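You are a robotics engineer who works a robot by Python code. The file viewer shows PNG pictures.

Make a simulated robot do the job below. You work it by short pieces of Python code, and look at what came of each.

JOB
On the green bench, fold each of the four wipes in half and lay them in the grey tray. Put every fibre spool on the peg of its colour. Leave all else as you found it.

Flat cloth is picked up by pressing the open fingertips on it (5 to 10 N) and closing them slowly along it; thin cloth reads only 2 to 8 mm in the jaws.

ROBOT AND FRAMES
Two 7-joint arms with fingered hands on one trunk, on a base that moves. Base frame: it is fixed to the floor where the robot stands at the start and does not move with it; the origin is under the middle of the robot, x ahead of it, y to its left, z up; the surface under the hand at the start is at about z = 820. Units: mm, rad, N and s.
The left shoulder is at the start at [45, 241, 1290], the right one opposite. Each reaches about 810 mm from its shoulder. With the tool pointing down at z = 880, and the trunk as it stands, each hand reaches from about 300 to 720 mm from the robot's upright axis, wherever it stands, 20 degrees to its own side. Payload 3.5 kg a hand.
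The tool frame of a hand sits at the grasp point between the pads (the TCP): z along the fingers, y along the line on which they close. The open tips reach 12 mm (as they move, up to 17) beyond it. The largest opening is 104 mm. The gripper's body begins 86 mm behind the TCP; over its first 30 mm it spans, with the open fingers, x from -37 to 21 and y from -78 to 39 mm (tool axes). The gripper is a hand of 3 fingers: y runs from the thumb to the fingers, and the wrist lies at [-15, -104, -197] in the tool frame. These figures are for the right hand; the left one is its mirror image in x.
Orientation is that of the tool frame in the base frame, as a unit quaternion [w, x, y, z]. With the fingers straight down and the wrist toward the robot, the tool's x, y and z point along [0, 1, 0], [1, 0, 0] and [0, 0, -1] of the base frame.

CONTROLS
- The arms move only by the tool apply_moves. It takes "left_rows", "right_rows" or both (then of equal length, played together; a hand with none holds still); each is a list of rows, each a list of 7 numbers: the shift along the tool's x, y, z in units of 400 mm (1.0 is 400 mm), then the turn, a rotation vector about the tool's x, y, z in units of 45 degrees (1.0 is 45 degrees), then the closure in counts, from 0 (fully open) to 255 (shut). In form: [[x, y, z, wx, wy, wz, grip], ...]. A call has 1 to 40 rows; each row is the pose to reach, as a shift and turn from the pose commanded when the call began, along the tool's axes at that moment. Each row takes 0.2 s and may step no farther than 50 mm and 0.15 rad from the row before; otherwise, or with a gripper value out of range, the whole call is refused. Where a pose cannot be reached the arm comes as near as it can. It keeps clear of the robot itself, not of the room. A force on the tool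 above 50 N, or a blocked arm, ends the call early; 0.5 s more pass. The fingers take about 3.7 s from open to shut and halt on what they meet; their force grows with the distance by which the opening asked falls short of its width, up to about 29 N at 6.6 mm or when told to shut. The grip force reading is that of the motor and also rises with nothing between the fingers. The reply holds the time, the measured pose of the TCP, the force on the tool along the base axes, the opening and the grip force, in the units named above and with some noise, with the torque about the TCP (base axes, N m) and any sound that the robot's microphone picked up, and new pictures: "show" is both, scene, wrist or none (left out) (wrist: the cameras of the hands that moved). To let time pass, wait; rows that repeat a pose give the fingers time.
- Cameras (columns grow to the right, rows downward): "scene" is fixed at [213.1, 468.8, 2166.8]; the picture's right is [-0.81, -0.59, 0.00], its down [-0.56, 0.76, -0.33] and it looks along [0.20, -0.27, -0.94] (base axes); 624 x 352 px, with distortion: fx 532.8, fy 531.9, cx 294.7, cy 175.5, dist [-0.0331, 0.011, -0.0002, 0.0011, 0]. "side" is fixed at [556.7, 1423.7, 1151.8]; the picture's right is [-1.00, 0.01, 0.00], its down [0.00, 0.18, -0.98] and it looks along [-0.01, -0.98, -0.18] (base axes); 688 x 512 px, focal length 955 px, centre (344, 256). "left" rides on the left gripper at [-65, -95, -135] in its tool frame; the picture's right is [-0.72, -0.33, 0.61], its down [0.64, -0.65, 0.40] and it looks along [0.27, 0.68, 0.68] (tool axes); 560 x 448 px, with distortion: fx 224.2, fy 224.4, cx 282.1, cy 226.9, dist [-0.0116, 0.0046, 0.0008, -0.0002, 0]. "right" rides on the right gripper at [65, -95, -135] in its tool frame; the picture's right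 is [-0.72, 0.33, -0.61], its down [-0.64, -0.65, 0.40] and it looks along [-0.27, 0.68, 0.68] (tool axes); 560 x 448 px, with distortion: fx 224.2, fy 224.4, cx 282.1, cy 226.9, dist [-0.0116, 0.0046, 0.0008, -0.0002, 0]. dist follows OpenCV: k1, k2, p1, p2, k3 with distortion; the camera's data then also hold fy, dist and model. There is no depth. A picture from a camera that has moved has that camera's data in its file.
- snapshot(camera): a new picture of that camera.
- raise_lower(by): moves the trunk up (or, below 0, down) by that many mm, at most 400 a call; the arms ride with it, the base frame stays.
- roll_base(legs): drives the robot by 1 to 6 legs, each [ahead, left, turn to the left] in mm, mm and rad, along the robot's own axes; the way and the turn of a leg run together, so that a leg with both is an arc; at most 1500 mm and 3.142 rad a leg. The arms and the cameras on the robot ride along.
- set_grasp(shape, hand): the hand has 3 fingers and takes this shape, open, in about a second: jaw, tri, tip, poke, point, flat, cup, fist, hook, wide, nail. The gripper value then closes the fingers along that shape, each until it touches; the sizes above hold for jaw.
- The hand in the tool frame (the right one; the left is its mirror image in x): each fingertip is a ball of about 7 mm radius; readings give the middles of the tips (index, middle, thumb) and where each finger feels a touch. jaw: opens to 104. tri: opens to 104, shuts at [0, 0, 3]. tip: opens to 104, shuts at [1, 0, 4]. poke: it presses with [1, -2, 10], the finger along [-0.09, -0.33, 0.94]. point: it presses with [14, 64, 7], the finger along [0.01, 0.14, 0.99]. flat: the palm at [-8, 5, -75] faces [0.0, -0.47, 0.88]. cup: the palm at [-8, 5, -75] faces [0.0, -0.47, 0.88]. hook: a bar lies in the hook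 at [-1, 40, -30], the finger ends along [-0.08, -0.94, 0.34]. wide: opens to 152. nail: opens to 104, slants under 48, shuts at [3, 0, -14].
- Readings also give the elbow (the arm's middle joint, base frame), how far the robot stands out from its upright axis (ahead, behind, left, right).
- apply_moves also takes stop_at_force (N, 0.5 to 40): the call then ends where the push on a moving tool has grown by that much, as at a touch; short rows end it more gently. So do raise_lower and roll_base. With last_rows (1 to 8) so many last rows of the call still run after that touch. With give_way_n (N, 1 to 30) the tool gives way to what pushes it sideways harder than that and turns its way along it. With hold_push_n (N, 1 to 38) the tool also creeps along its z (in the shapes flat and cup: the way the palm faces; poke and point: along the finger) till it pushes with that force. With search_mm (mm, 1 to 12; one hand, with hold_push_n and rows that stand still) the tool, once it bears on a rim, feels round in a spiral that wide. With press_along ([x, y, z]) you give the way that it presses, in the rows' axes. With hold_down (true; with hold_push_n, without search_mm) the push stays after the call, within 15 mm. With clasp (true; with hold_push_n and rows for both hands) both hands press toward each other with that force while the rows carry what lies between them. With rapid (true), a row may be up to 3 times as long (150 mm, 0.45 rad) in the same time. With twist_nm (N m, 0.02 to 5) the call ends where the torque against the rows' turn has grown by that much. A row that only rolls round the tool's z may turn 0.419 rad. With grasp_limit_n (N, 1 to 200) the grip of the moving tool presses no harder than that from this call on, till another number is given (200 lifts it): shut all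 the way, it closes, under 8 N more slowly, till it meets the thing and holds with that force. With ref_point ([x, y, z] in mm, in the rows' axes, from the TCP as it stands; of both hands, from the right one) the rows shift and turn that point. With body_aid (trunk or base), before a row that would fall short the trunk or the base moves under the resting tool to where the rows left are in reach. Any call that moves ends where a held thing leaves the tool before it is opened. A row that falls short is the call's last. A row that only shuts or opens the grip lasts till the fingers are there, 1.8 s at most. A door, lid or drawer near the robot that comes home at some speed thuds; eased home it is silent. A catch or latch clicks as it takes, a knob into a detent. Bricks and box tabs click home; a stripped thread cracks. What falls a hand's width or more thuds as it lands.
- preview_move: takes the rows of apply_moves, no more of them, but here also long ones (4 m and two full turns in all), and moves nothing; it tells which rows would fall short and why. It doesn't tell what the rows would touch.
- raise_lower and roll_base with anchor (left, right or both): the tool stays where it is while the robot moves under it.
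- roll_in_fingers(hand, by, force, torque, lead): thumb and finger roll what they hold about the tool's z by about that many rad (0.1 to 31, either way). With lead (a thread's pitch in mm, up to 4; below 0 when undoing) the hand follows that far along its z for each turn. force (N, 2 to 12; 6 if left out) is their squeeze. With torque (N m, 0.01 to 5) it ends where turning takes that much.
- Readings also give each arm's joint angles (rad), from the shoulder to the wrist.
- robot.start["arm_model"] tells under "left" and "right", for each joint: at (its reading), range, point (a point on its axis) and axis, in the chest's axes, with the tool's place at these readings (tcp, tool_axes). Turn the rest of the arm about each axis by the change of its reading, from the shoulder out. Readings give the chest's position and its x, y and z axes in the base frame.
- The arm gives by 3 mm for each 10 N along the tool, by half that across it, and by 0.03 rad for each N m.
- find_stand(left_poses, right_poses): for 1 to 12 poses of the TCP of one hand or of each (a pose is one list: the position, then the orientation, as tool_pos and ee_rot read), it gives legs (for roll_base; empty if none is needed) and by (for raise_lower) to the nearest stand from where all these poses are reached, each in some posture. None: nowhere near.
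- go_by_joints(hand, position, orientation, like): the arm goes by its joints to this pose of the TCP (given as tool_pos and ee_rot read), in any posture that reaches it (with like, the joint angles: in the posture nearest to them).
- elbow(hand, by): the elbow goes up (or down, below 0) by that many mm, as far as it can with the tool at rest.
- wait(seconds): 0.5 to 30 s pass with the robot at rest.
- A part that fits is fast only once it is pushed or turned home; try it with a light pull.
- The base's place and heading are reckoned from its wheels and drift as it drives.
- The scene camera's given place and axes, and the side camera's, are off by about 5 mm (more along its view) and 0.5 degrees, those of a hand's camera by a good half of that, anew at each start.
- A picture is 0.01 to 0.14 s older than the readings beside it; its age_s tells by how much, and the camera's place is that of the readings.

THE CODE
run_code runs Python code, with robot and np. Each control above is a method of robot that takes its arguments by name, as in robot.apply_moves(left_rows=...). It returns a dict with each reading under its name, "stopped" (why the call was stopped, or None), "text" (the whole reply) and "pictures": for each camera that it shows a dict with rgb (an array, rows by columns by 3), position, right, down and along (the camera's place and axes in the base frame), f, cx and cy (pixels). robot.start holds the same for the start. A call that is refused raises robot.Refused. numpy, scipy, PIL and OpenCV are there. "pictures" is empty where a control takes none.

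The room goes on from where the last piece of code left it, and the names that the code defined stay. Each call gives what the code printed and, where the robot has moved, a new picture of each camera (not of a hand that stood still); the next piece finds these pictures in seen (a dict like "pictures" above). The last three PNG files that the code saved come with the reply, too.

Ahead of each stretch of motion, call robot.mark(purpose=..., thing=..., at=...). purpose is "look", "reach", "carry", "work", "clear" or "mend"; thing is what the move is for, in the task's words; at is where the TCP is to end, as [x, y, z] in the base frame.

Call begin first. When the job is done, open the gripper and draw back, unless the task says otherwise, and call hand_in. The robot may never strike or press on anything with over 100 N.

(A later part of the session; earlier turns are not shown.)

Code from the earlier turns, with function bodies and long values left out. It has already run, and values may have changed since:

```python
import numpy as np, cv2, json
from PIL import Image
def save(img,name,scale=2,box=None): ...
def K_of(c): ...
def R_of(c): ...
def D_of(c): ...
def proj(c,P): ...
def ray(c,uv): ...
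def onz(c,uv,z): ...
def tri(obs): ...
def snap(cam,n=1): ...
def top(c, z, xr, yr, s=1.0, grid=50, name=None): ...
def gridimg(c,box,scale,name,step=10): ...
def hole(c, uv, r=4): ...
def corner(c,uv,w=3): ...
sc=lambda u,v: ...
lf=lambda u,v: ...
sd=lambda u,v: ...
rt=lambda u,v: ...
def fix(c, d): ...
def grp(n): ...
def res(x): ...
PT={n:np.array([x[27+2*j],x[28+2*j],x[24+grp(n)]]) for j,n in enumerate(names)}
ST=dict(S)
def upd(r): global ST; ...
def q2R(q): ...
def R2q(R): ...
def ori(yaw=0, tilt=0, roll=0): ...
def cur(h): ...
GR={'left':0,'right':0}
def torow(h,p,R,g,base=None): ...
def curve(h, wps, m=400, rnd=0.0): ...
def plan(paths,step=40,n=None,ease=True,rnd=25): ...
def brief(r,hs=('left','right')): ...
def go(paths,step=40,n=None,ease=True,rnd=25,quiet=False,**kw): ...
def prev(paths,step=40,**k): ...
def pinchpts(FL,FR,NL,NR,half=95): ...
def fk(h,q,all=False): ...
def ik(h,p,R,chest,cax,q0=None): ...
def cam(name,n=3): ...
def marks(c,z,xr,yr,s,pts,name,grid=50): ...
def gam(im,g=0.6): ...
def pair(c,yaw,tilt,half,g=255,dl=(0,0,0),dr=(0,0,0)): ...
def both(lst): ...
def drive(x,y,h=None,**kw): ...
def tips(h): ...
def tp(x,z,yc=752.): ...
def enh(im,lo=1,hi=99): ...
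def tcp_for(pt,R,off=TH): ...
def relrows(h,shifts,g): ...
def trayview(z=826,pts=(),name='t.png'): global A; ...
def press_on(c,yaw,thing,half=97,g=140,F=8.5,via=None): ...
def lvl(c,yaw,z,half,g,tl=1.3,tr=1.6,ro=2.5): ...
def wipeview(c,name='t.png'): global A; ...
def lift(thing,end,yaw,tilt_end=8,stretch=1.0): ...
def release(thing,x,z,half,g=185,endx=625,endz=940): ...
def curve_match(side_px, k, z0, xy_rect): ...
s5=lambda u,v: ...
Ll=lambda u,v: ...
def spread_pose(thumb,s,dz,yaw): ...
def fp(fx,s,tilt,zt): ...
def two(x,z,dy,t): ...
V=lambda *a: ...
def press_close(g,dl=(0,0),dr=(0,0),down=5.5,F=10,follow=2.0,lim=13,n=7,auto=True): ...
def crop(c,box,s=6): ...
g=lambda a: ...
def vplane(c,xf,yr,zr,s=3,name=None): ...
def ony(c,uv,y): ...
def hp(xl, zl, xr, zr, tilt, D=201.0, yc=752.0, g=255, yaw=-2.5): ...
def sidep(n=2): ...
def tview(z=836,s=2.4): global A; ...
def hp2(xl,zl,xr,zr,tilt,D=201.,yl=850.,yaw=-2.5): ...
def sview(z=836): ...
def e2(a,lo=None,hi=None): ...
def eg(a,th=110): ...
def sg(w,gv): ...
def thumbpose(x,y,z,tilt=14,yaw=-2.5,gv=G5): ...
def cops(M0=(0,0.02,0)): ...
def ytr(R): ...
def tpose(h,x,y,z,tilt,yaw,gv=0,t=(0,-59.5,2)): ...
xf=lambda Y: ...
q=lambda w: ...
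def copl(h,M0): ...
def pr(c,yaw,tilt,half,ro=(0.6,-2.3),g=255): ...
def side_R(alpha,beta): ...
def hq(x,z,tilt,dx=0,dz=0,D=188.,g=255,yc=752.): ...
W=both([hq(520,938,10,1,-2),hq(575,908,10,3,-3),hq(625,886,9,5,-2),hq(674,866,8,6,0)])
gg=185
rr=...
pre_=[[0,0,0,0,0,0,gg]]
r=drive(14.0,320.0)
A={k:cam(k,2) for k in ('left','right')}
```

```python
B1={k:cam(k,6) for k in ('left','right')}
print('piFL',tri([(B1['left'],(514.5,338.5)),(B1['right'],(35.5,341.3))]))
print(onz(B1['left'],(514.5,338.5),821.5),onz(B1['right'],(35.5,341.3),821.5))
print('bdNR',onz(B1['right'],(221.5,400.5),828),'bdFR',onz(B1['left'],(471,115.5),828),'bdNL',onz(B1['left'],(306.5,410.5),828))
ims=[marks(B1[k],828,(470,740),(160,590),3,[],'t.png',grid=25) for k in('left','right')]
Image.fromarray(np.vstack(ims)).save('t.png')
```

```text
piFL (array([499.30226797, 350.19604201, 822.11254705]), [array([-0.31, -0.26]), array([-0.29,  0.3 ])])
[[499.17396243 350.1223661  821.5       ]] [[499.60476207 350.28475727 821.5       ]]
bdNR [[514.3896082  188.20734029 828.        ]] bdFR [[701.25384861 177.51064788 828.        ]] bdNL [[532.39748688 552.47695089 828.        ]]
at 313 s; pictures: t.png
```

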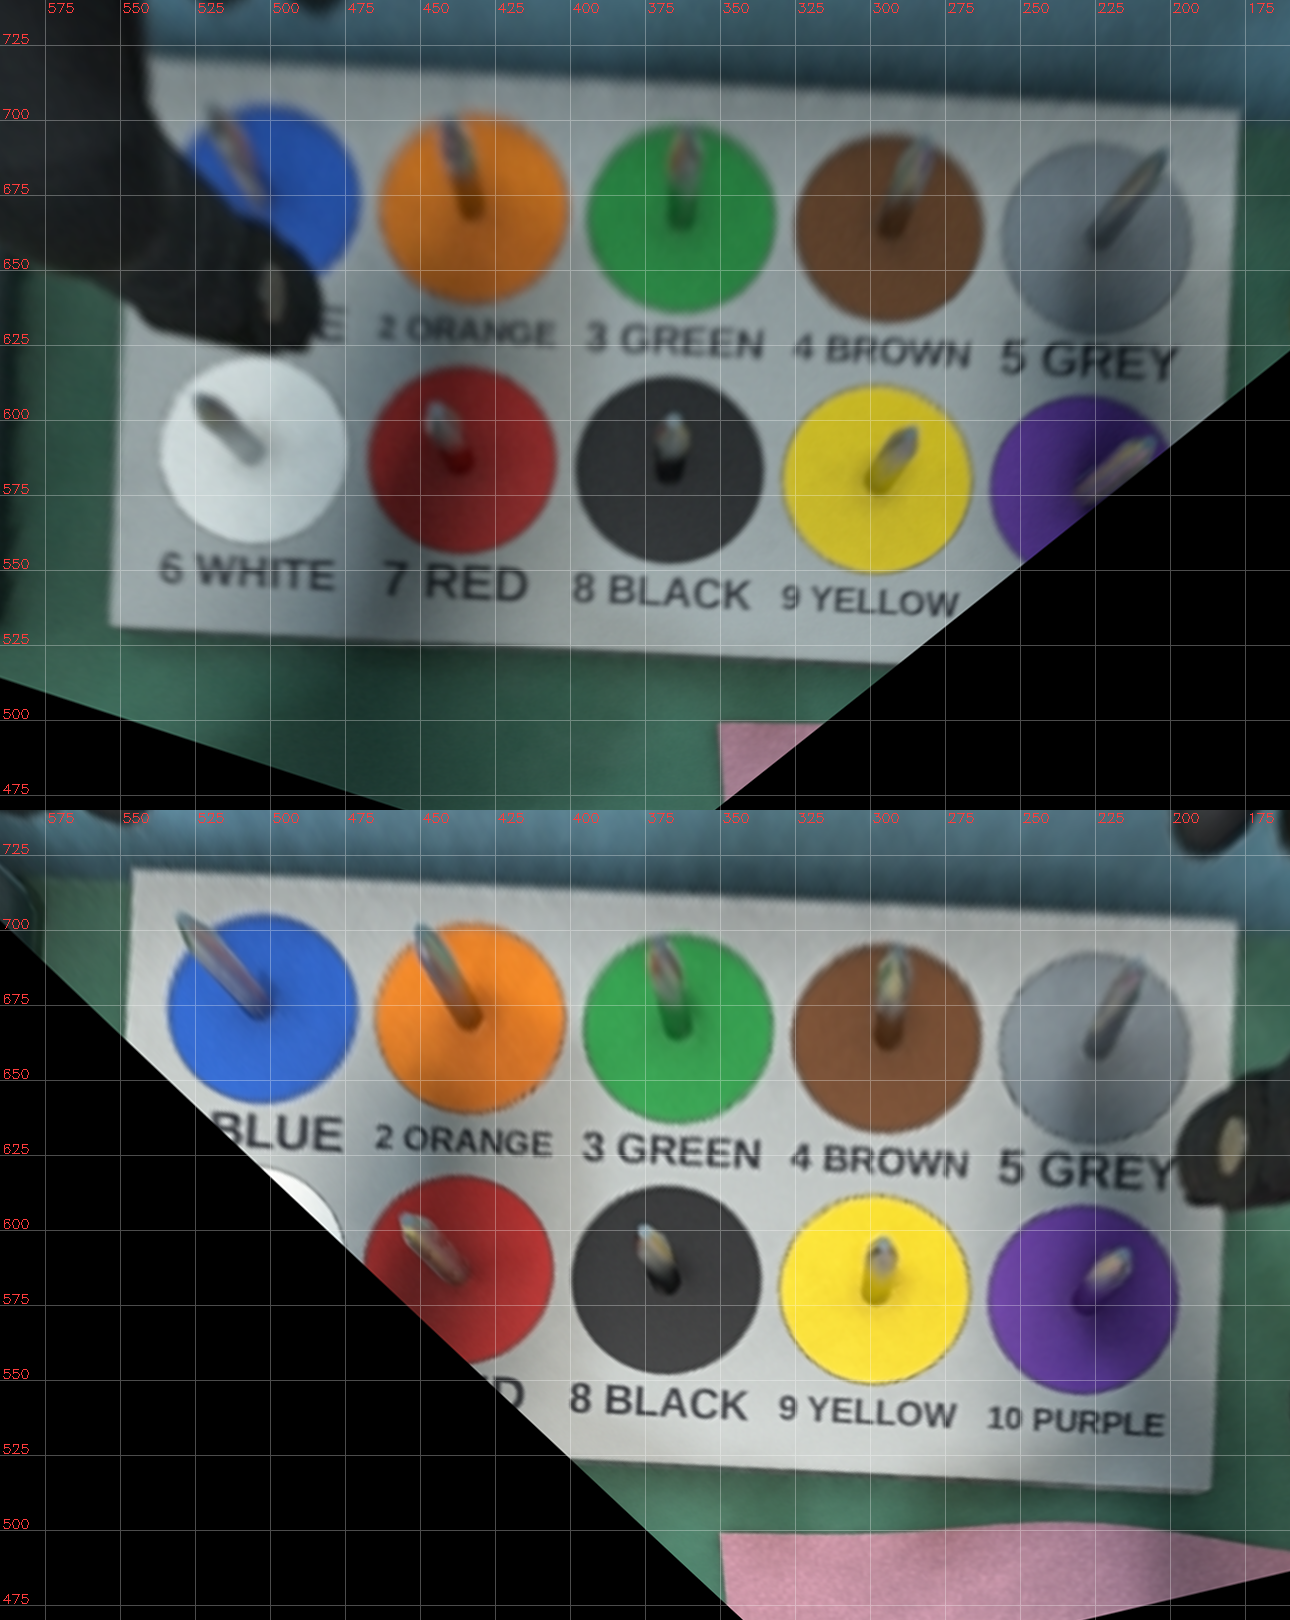

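```python
OFF=np.array([0.,-10.,0.])
cp=np.array([369.8,231.2]); yp=-1.6
def lv(c,yaw,z,half,g,tl=0.9,tr=0.5,rl=0.3,rr=-1.5):
    u=np.array([-np.sin(np.radians(yaw)),np.cos(np.radians(yaw)),0]); c=np.array([c[0],c[1],z],float)
    return (c+half*u,ori(yaw,tl,rl),g),(c-half*u,ori(yaw,tr,rr),g)
W=both([lv(cp+[70,30],yp,915,96,145,3,3),lv(cp+[8,3],yp,872,97,138),lv(cp,yp,838,97,138)])
rr=prev(W,step=30,rnd=20)
if 'short' not in rr['text']:
    robot.mark(purpose='reach',thing='pink wipe',at=[float(cp[0]),float(cp[1]),838.])
    r=go(W,step=30,rnd=20)
    for h in('left','right'): print(ytr(cur(h)[1]),tips(h).round(1))
    wipeview(cp)
    S=sidep(3); Image.fromarray(crop(S,(360,290,640,400),5)).save('b.png')
```

```text
13 rows: every row is in reach
left fingertips at the last pose, as now bent (base frame): [[397.0, 321.0, 834.0], [399.0, 338.0, 834.0], [346.0, 328.0, 835.0]]
right fingertips at the last pose, as now bent (base frame): [[392.0, 139.0, 834.0], [392.0, 122.0, 834.0], [341.0, 134.0, 835.0]]
t 316.9 stopped None base [12.2, 328.8, 0.01]
  left [372.8, 327.8, 838.0] F [-0.3, -0.2, -0.1] open 47.3 gf 0.2 tips [[-6.8, 30.7, 3.9], [11.3, 30.3, 4.2], [0.0, -31.4, 3.1]] elb [187.0, 614.0, 1019.0]
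  right [366.9, 133.3, 838.0] F [-0.3, 0.2, 0.6] open 45.5 gf 0.1 tips [[6.0, 29.5, 3.7], [-11.1, 29.3, 4.0], [-0.5, -31.8, 2.7]] elb [268.0, -109.0, 1185.0]
  > left joints allow a turn about the tool's z of: [4.189, -0.873]
  > right joints allow a turn about the tool's z of: [1.571, -1.222]
[-1.95  0.89  0.26] [[403.3 320.  834.5]
 [403.5 338.1 834.3]
 [341.5 328.9 834.4]]
[-1.78  0.51 -1.61] [[396.6 138.3 834.4]
 [395.9 121.2 834.6]
 [335.1 133.7 835. ]]
at 317 s; pictures: scene, right, left, side, t.png, b.png
```

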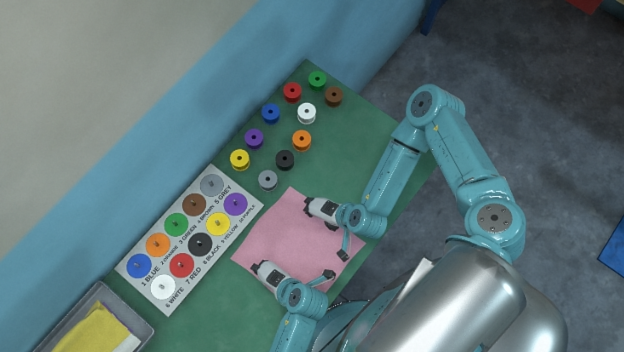

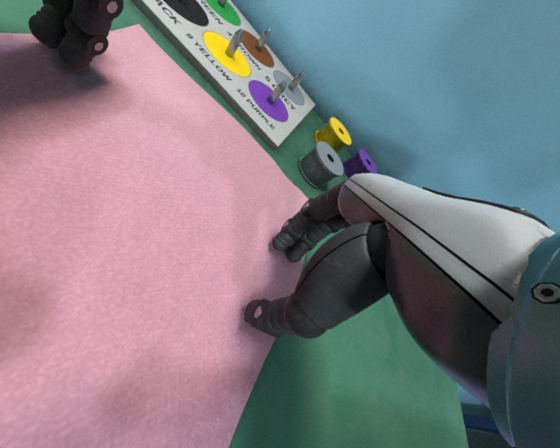

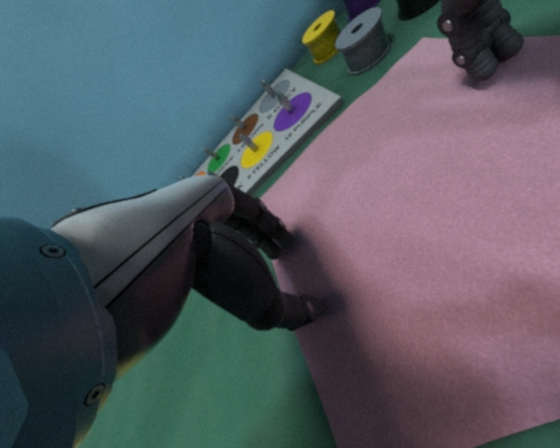

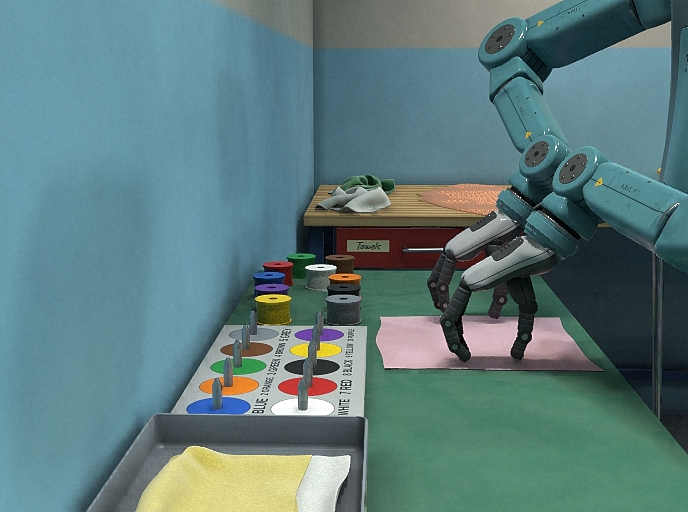

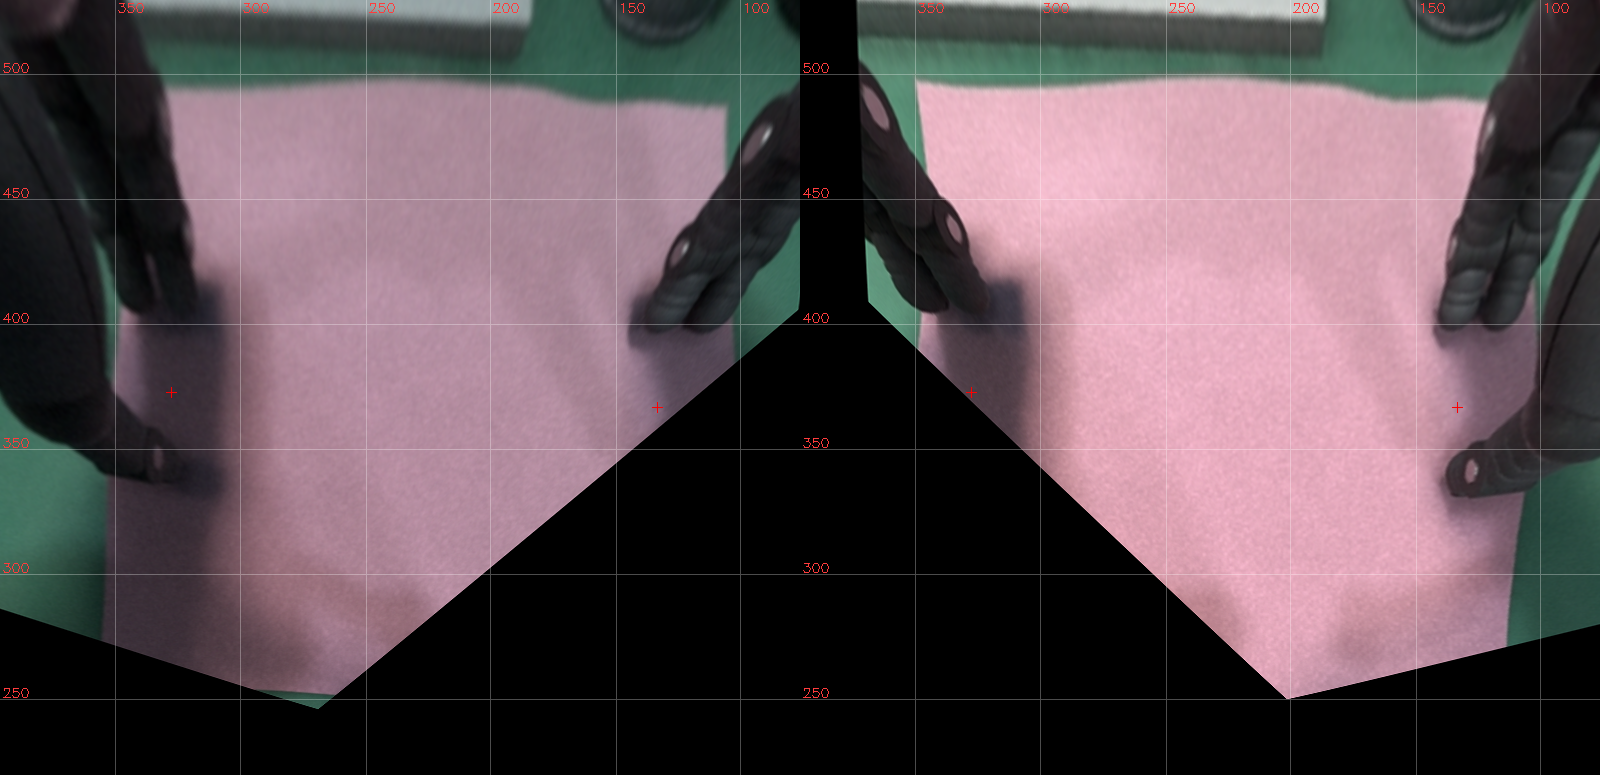

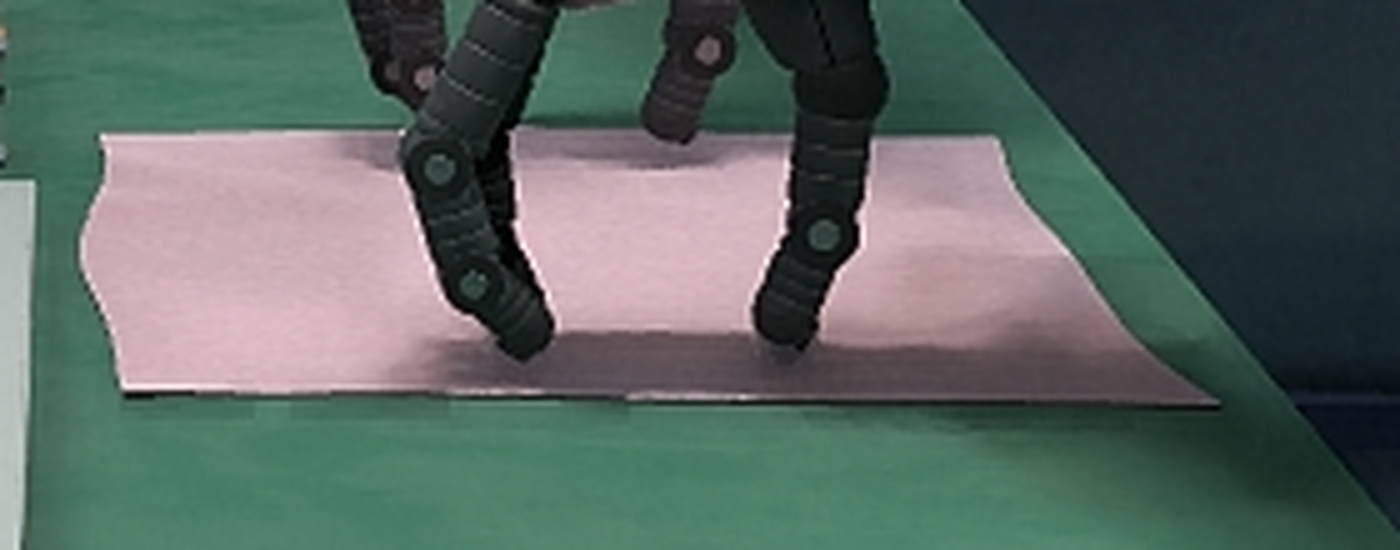

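```python
print([onz(S,uv,822).round(1) for uv in [(380,317),(560,317.6),(384.4,368),(604,370.6)]])
robot.mark(purpose='reach',thing='pink wipe',at=[369.,228.,832.])
M0={h:np.array(ST[h+'_moment']) for h in('left','right')}; print(M0)
cop=press_close(138,dl=(0.5,-2.5),dr=(-1.5,-2.0),F=9,auto=False)
for h in('left','right'): copl(h,M0[h]); print(ytr(cur(h)[1]))
```

```text
[array([[493.7, 115.5, 822. ]]), array([[243.4, 121.7, 822. ]]), array([[499.3, 353.9, 822. ]]), array([[249.6, 366.4, 822. ]])]
{'left': array([ 0.01, -0.05,  0.02]), 'right': array([-0.01,  0.  ,  0.01])}
t 318.4 stopped None base [12.2, 328.9, 0.01]
  left [373.6, 325.2, 832.6] F [0.2, 1.4, 9.2] open 47.6 gf 0.0 tips [[-6.8, 30.7, 3.9], [11.3, 30.3, 4.2], [0.7, -31.0, 3.4]] elb [186.0, 610.0, 1018.0]
  right [366.2, 132.3, 832.6] F [-0.4, 0.1, 7.8] open 48.2 gf 0.2 tips [[6.0, 31.9, 4.7], [-11.4, 30.9, 4.1], [-0.5, -31.8, 2.7]] elb [266.0, -109.0, 1182.0]
  > left joints allow a turn about the tool's z of: [4.189, -0.698]
  > right joints allow a turn about the tool's z of: [1.571, -1.222]
left cop -31.8 [ 0.04  0.29 -0.04]
right cop -19.9 [-0.01  0.16 -0.02]
left F [0.2 1.4 9.2] M [ 0.04  0.29 -0.04] copx -31.8 copy 2.7
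[-1.78  0.65  0.17]
right F [-0.4  0.1  7.8] M [-0.01  0.16 -0.02] copx -19.9 copy -1.4
[-1.78  0.43 -1.53]
at 318 s; pictures: scene, right, left, side
```

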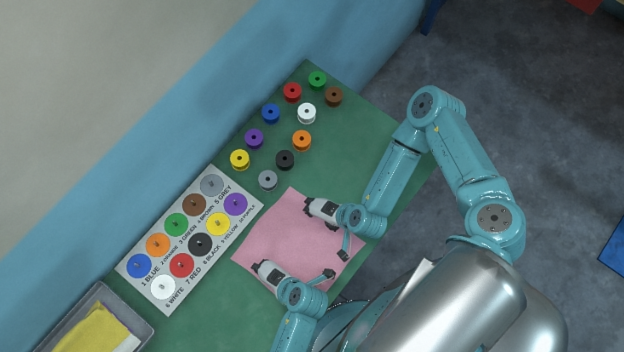

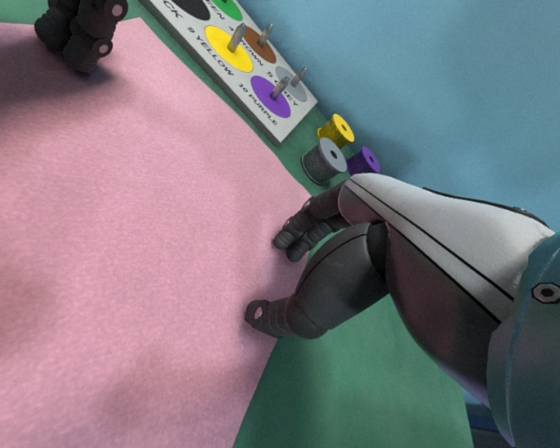

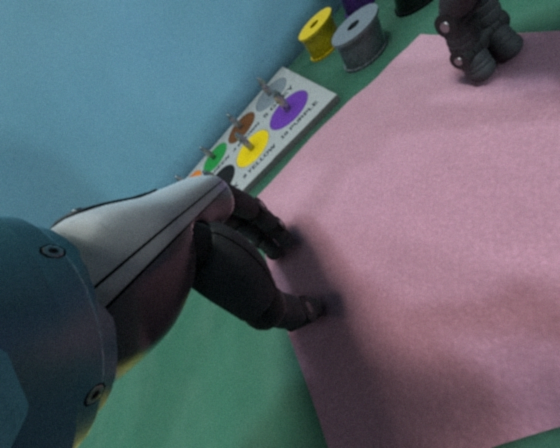

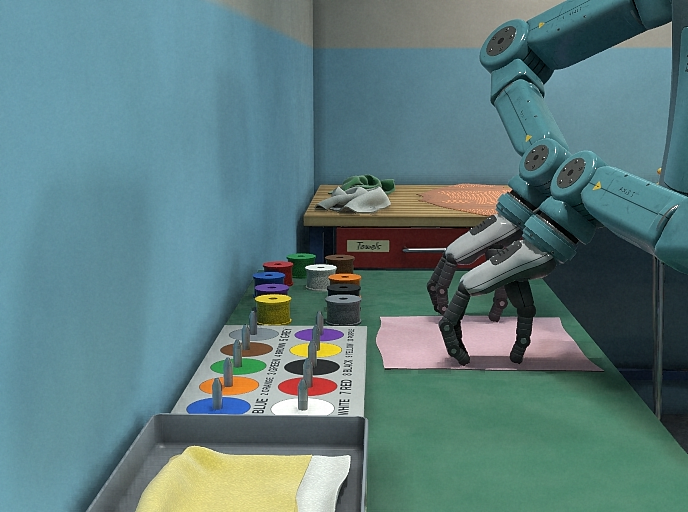

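```python
r=upd(robot.apply_moves(left_rows=[[0,0,0.2/400,0.42/45,0,0,138]]*2,right_rows=[[0,0,0.4/400,0.25/45,0,0,138]]*2)); brief(r)
M0['left']=np.array([0.01,-0.02,0.01])
for h in('left','right'): copl(h,M0[h]); print(ytr(cur(h)[1]))
```

```text
t 319.3 stopped None base [12.2, 328.9, 0.01]
  left [373.9, 325.3, 832.7] F [-0.2, 1.1, 9.2] open 47.2 gf 0.1 tips [[-6.8, 30.7, 3.9], [12.1, 31.0, 4.2], [0.7, -31.0, 3.4]] elb [188.0, 609.0, 1019.0]
  right [366.2, 131.8, 832.9] F [0.5, 0.8, 7.0] open 47.2 gf 0.1 tips [[5.8, 29.5, 3.5], [-11.4, 30.9, 4.1], [0.6, -30.9, 2.4]] elb [266.0, -110.0, 1183.0]
  > left joints allow a turn about the tool's z of: [4.189, -0.698]
  > right joints allow a turn about the tool's z of: [1.571, -1.222]
left F [-0.2  1.1  9.2] M [-0.01  0.3  -0.11] copx -32.4 copy -2.4
[-1.95  0.23  0.57]
right F [0.5 0.8 7. ] M [0.02 0.25 0.01] copx -36.5 copy 1.6
[-1.78  0.26 -1.37]
at 319 s; pictures: scene, side
```

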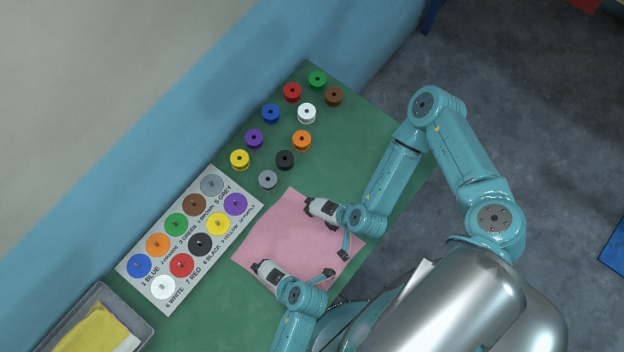

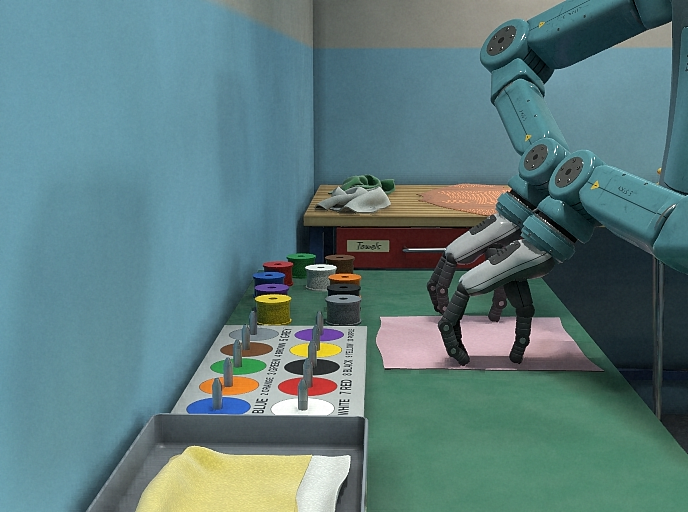

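```python
cop={'left':-32.4,'right':-36.5}
for it in range(3):
    d={h:(0.4 if cop[h]<-27 else float(np.clip((-2-cop[h])/65,-0.35,0.35))) for h in cop}
    if all(-10<cop[h]<8 for h in cop): break
    r=upd(robot.apply_moves(**{h+'_rows':[[0,0,0.1/400,(0 if -10<cop[h]<8 else d[h])/45,0,0,138]]*2 for h in cop}))
    for h in cop: cop[h]=copl(h,M0[h]); print('   ',ytr(cur(h)[1]),cur(h)[0])
```

```text
left F [-0.6  2.8 10. ] M [ 0.04 -0.05 -0.1 ] copx 5.7 copy 0.9
    [-1.7   0.24  0.41] [374.6 326.  832.4]
right F [0.4 1.1 7.1] M [-0.07  0.13 -0.09] copx -18.9 copy -11.6
    [-1.78 -0.05 -1.7 ] [366.6 131.8 832.4]
left F [-0.7  2.4 10.2] M [ 0.05  0.02 -0.13] copx -1.2 copy 2.3
    [-1.78  0.32  0.33] [374.2 325.7 832.2]
right F [-1.  -0.5 10.8] M [-0.06  0.02 -0.18] copx -0.8 copy -5.0
    [-1.94  0.02 -1.3 ] [366.4 131.6 832.9]
at 321 s; pictures: scene, side
```

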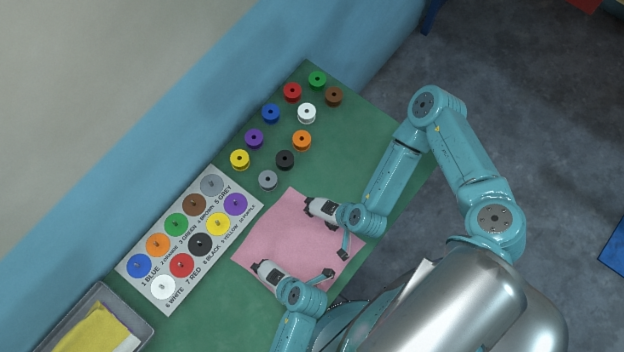

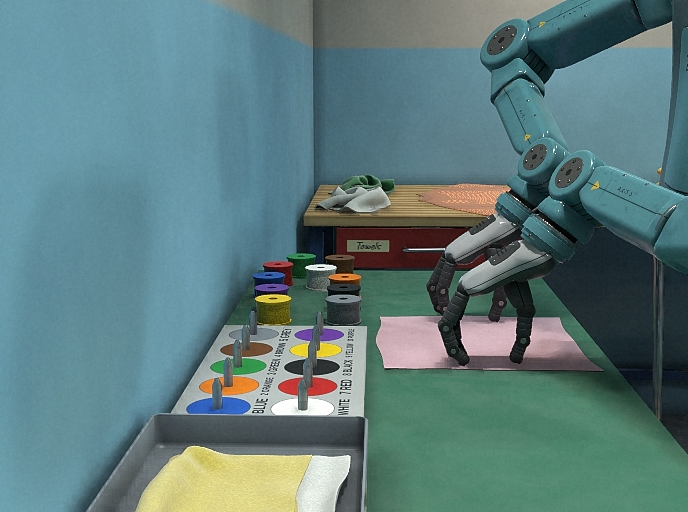

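```python
robot.mark(purpose='reach',thing='pink wipe',at=[370.,228.,831.5])
zs=np.linspace(0.0,1.2,10)
rows=[[0,0,z/400,0,0,0,138 if i==0 else 255] for i,z in enumerate(zs)]
r=upd(robot.apply_moves(left_rows=rows,right_rows=rows,grasp_limit_n=13)); brief(r); GR.update(left=255,right=255)
for h in cop: copl(h,M0[h])
wipeview(cp)
S=sidep(3); Image.fromarray(crop(S,(360,290,640,400),5)).save('b.png')
Image.fromarray(g(np.hstack([A['left']['rgb'],A['right']['rgb']]))).resize((1680,672),Image.LANCZOS).save('a.png')
```

```text
t 324.6 stopped None base [12.3, 328.9, 0.01]
  left [374.9, 324.8, 832.1] F [1.2, 0.8, 11.3] open 7.9 gf 13.3 tips [[-6.1, 5.4, 4.0], [10.7, 8.0, 2.4], [-1.0, -9.2, 0.9]] elb [187.0, 609.0, 1018.0]
  right [368.4, 132.1, 831.8] F [3.1, 1.4, 7.9] open 6.2 gf 13.6 tips [[6.2, 4.7, 2.9], [-11.5, 6.3, 2.8], [1.7, -9.0, 1.5]] elb [266.0, -110.0, 1183.0]
  > left joints allow a turn about the tool's z of: [4.189, -0.698]
  > right joints allow a turn about the tool's z of: [1.571, -5.934]
left F [ 1.2  0.8 11.3] M [-0.04  0.05  0.  ] copx -5.6 copy -4.3
right F [3.1 1.4 7.9] M [-0.13 -0.11 -0.01] copx 9.6 copy -18.4
at 325 s; pictures: scene, right, left, side, t.png, b.png, a.png
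```

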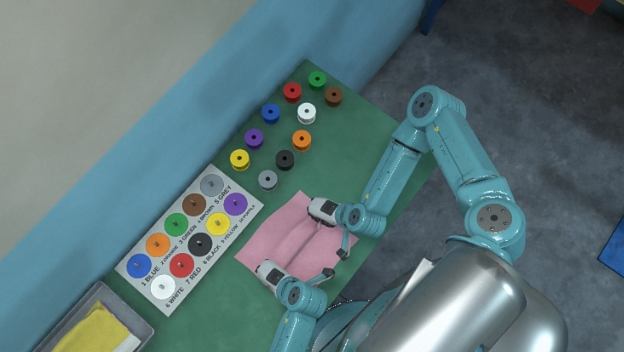

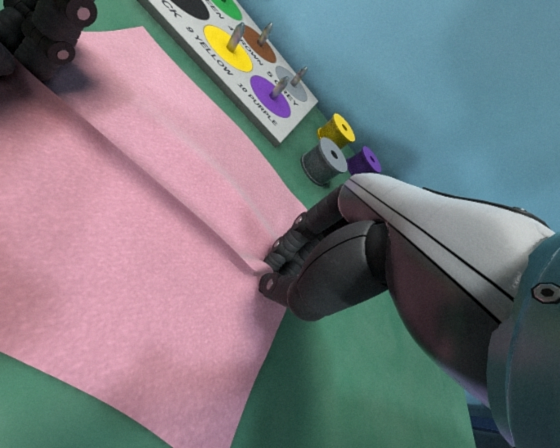

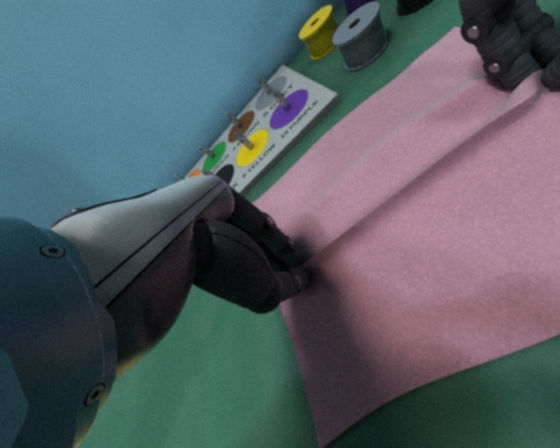

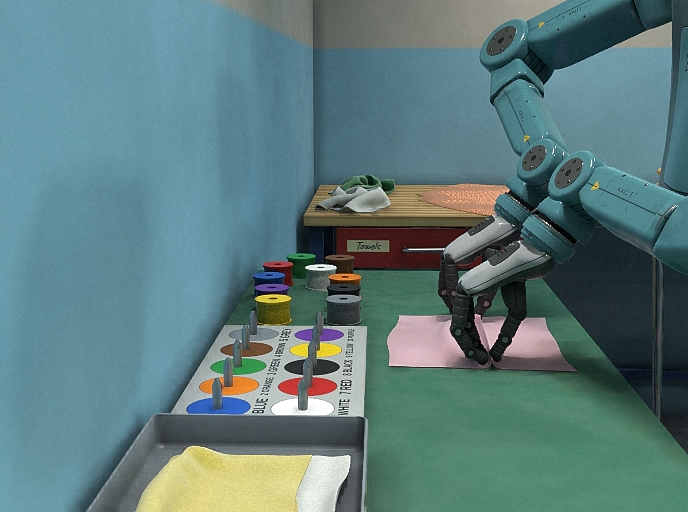

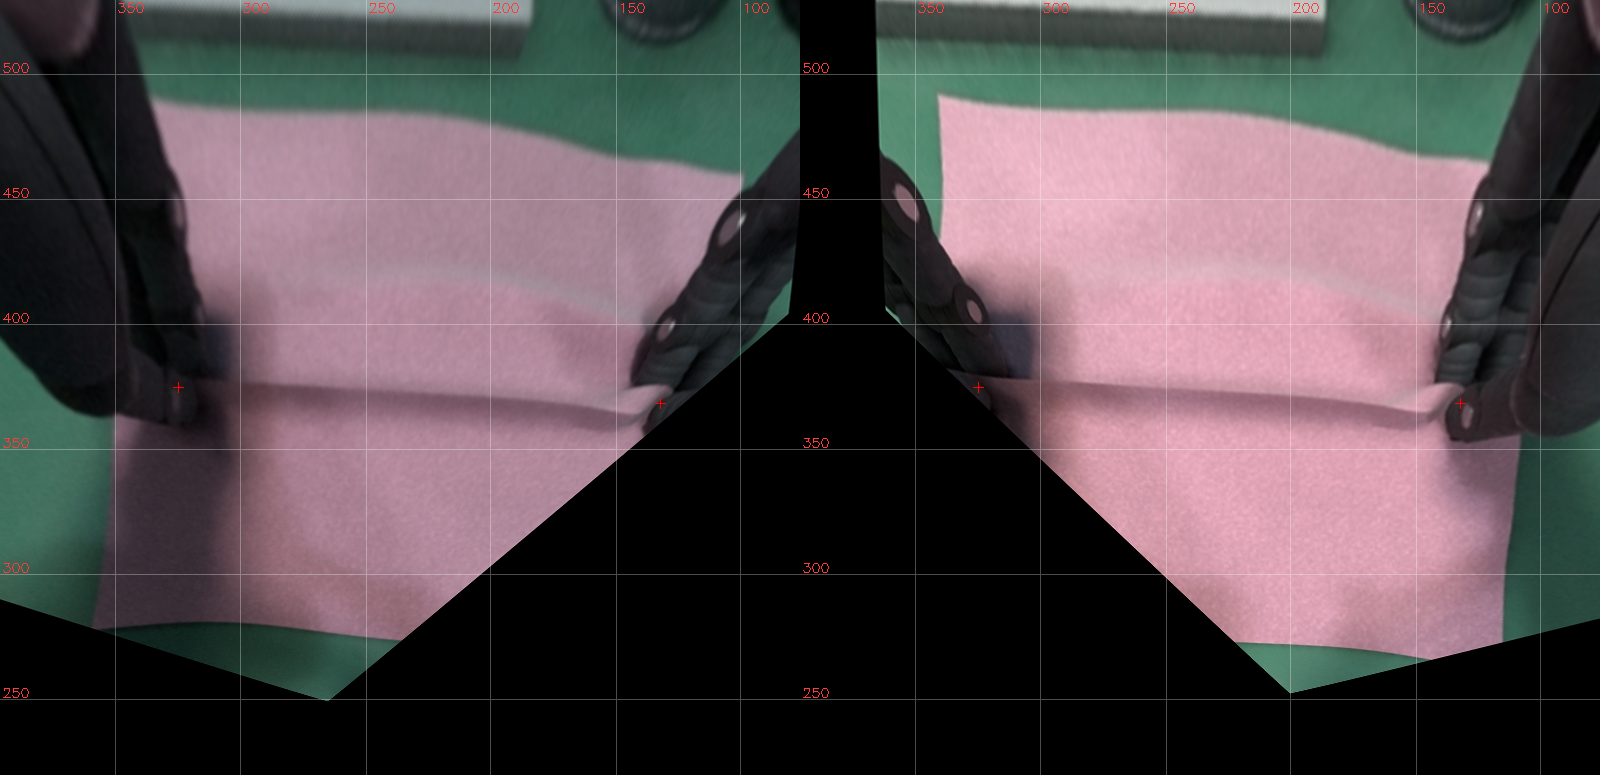

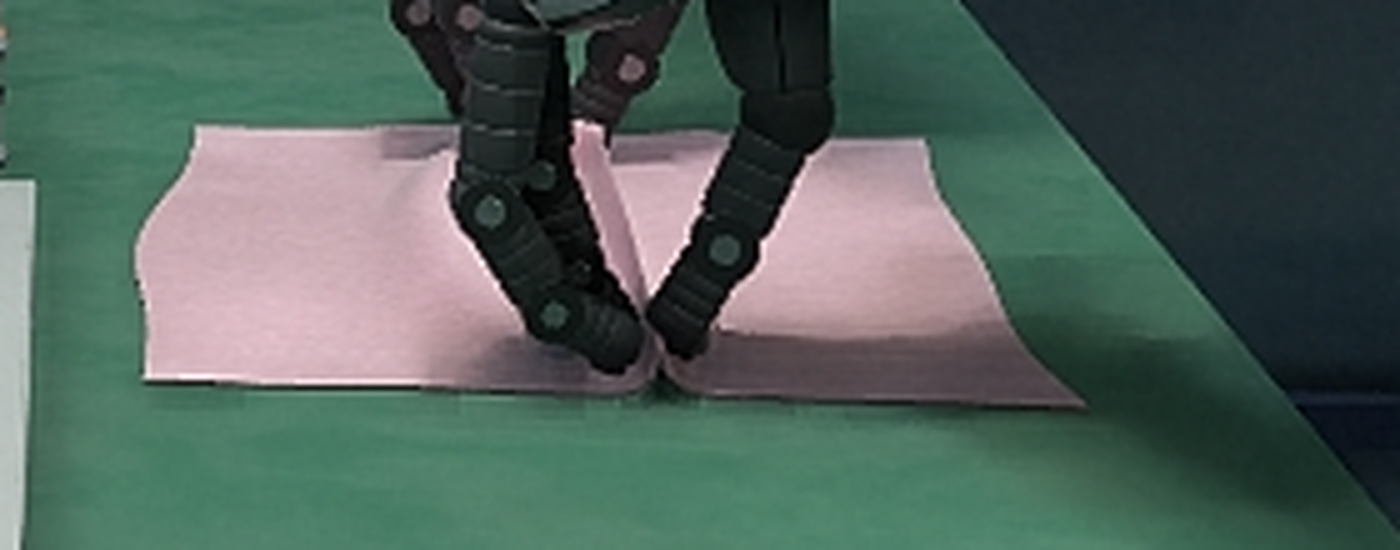

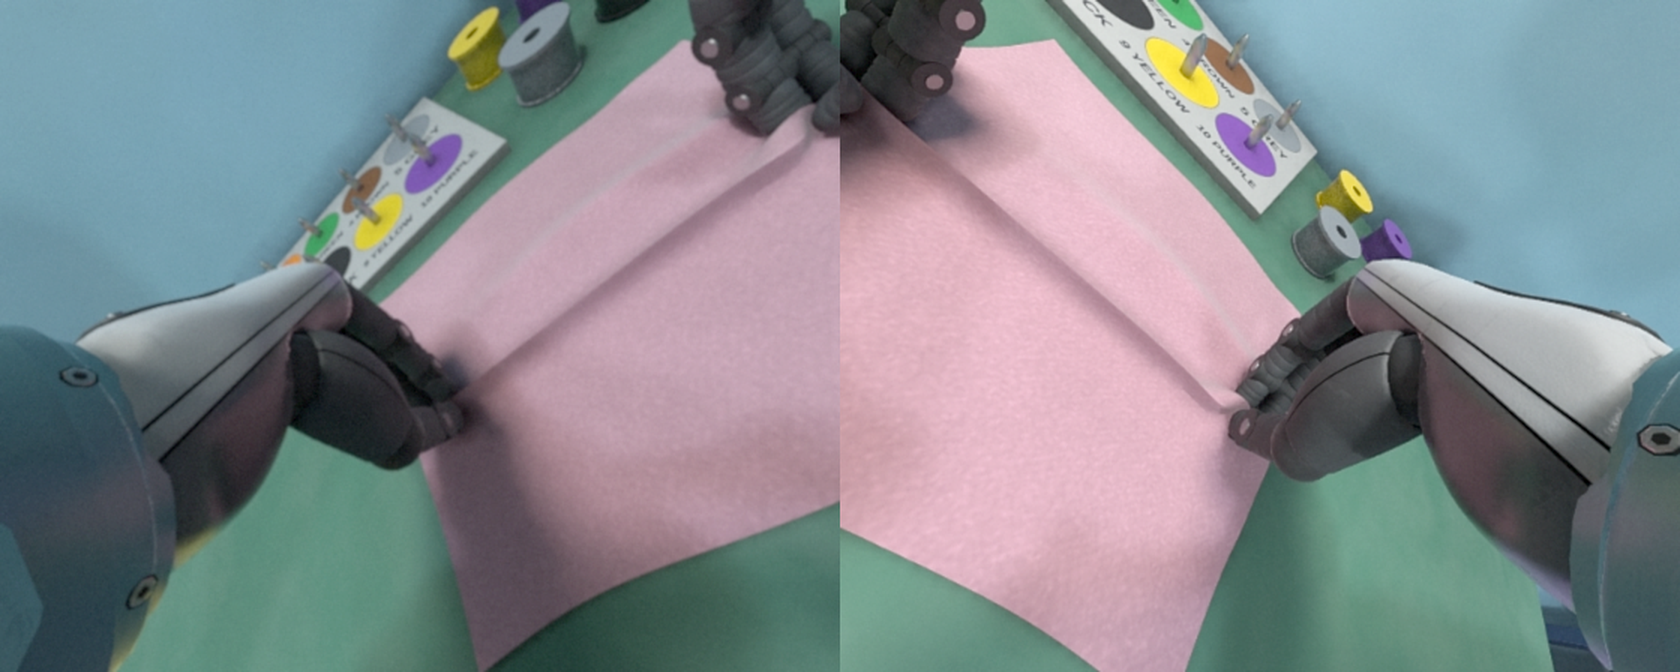

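```python
robot.mark(purpose='work',thing='pink wipe',at=[371.,228.,866.])
zz=(2,3.5,5,7,11,17,24,31,36); dy=(0,0,0.3,0.8,1.3,1.6,1.6,1.6,1.6)
r=upd(robot.apply_moves(left_rows=relrows('left',[(0,-d,z) for z,d in zip(zz,dy)],255),right_rows=relrows('right',[(0,d,z) for z,d in zip(zz,dy)],255))); brief(r)
wipeview(cp)
S=sidep(3); Image.fromarray(crop(S,(360,270,640,400),5)).save('b.png')
Image.fromarray(g(np.hstack([A['left']['rgb'],A['right']['rgb']]))).resize((1680,672),Image.LANCZOS).save('a.png')
```

```text
t 327.1 stopped None base [12.2, 328.9, 0.01]
  left [373.8, 323.6, 862.8] F [-0.1, -0.3, -0.6] open 4.1 gf 13.3 tips [[-6.1, 5.4, 4.0], [10.6, 5.4, 2.1], [-1.0, -7.9, 2.2]] elb [192.0, 607.0, 1021.0]
  right [365.7, 133.1, 863.5] F [-0.3, 0.1, -0.1] open 1.4 gf 12.7 tips [[4.8, 5.0, 4.0], [-12.3, 3.0, 3.0], [0.6, -9.3, 1.4]] elb [267.0, -117.0, 1201.0]
  > left joints allow a turn about the tool's z of: [4.363, -0.698]
  > right joints allow a turn about the tool's z of: [1.396, -1.047]
at 327 s; pictures: scene, right, left, side, t.png, b.png, a.png
```

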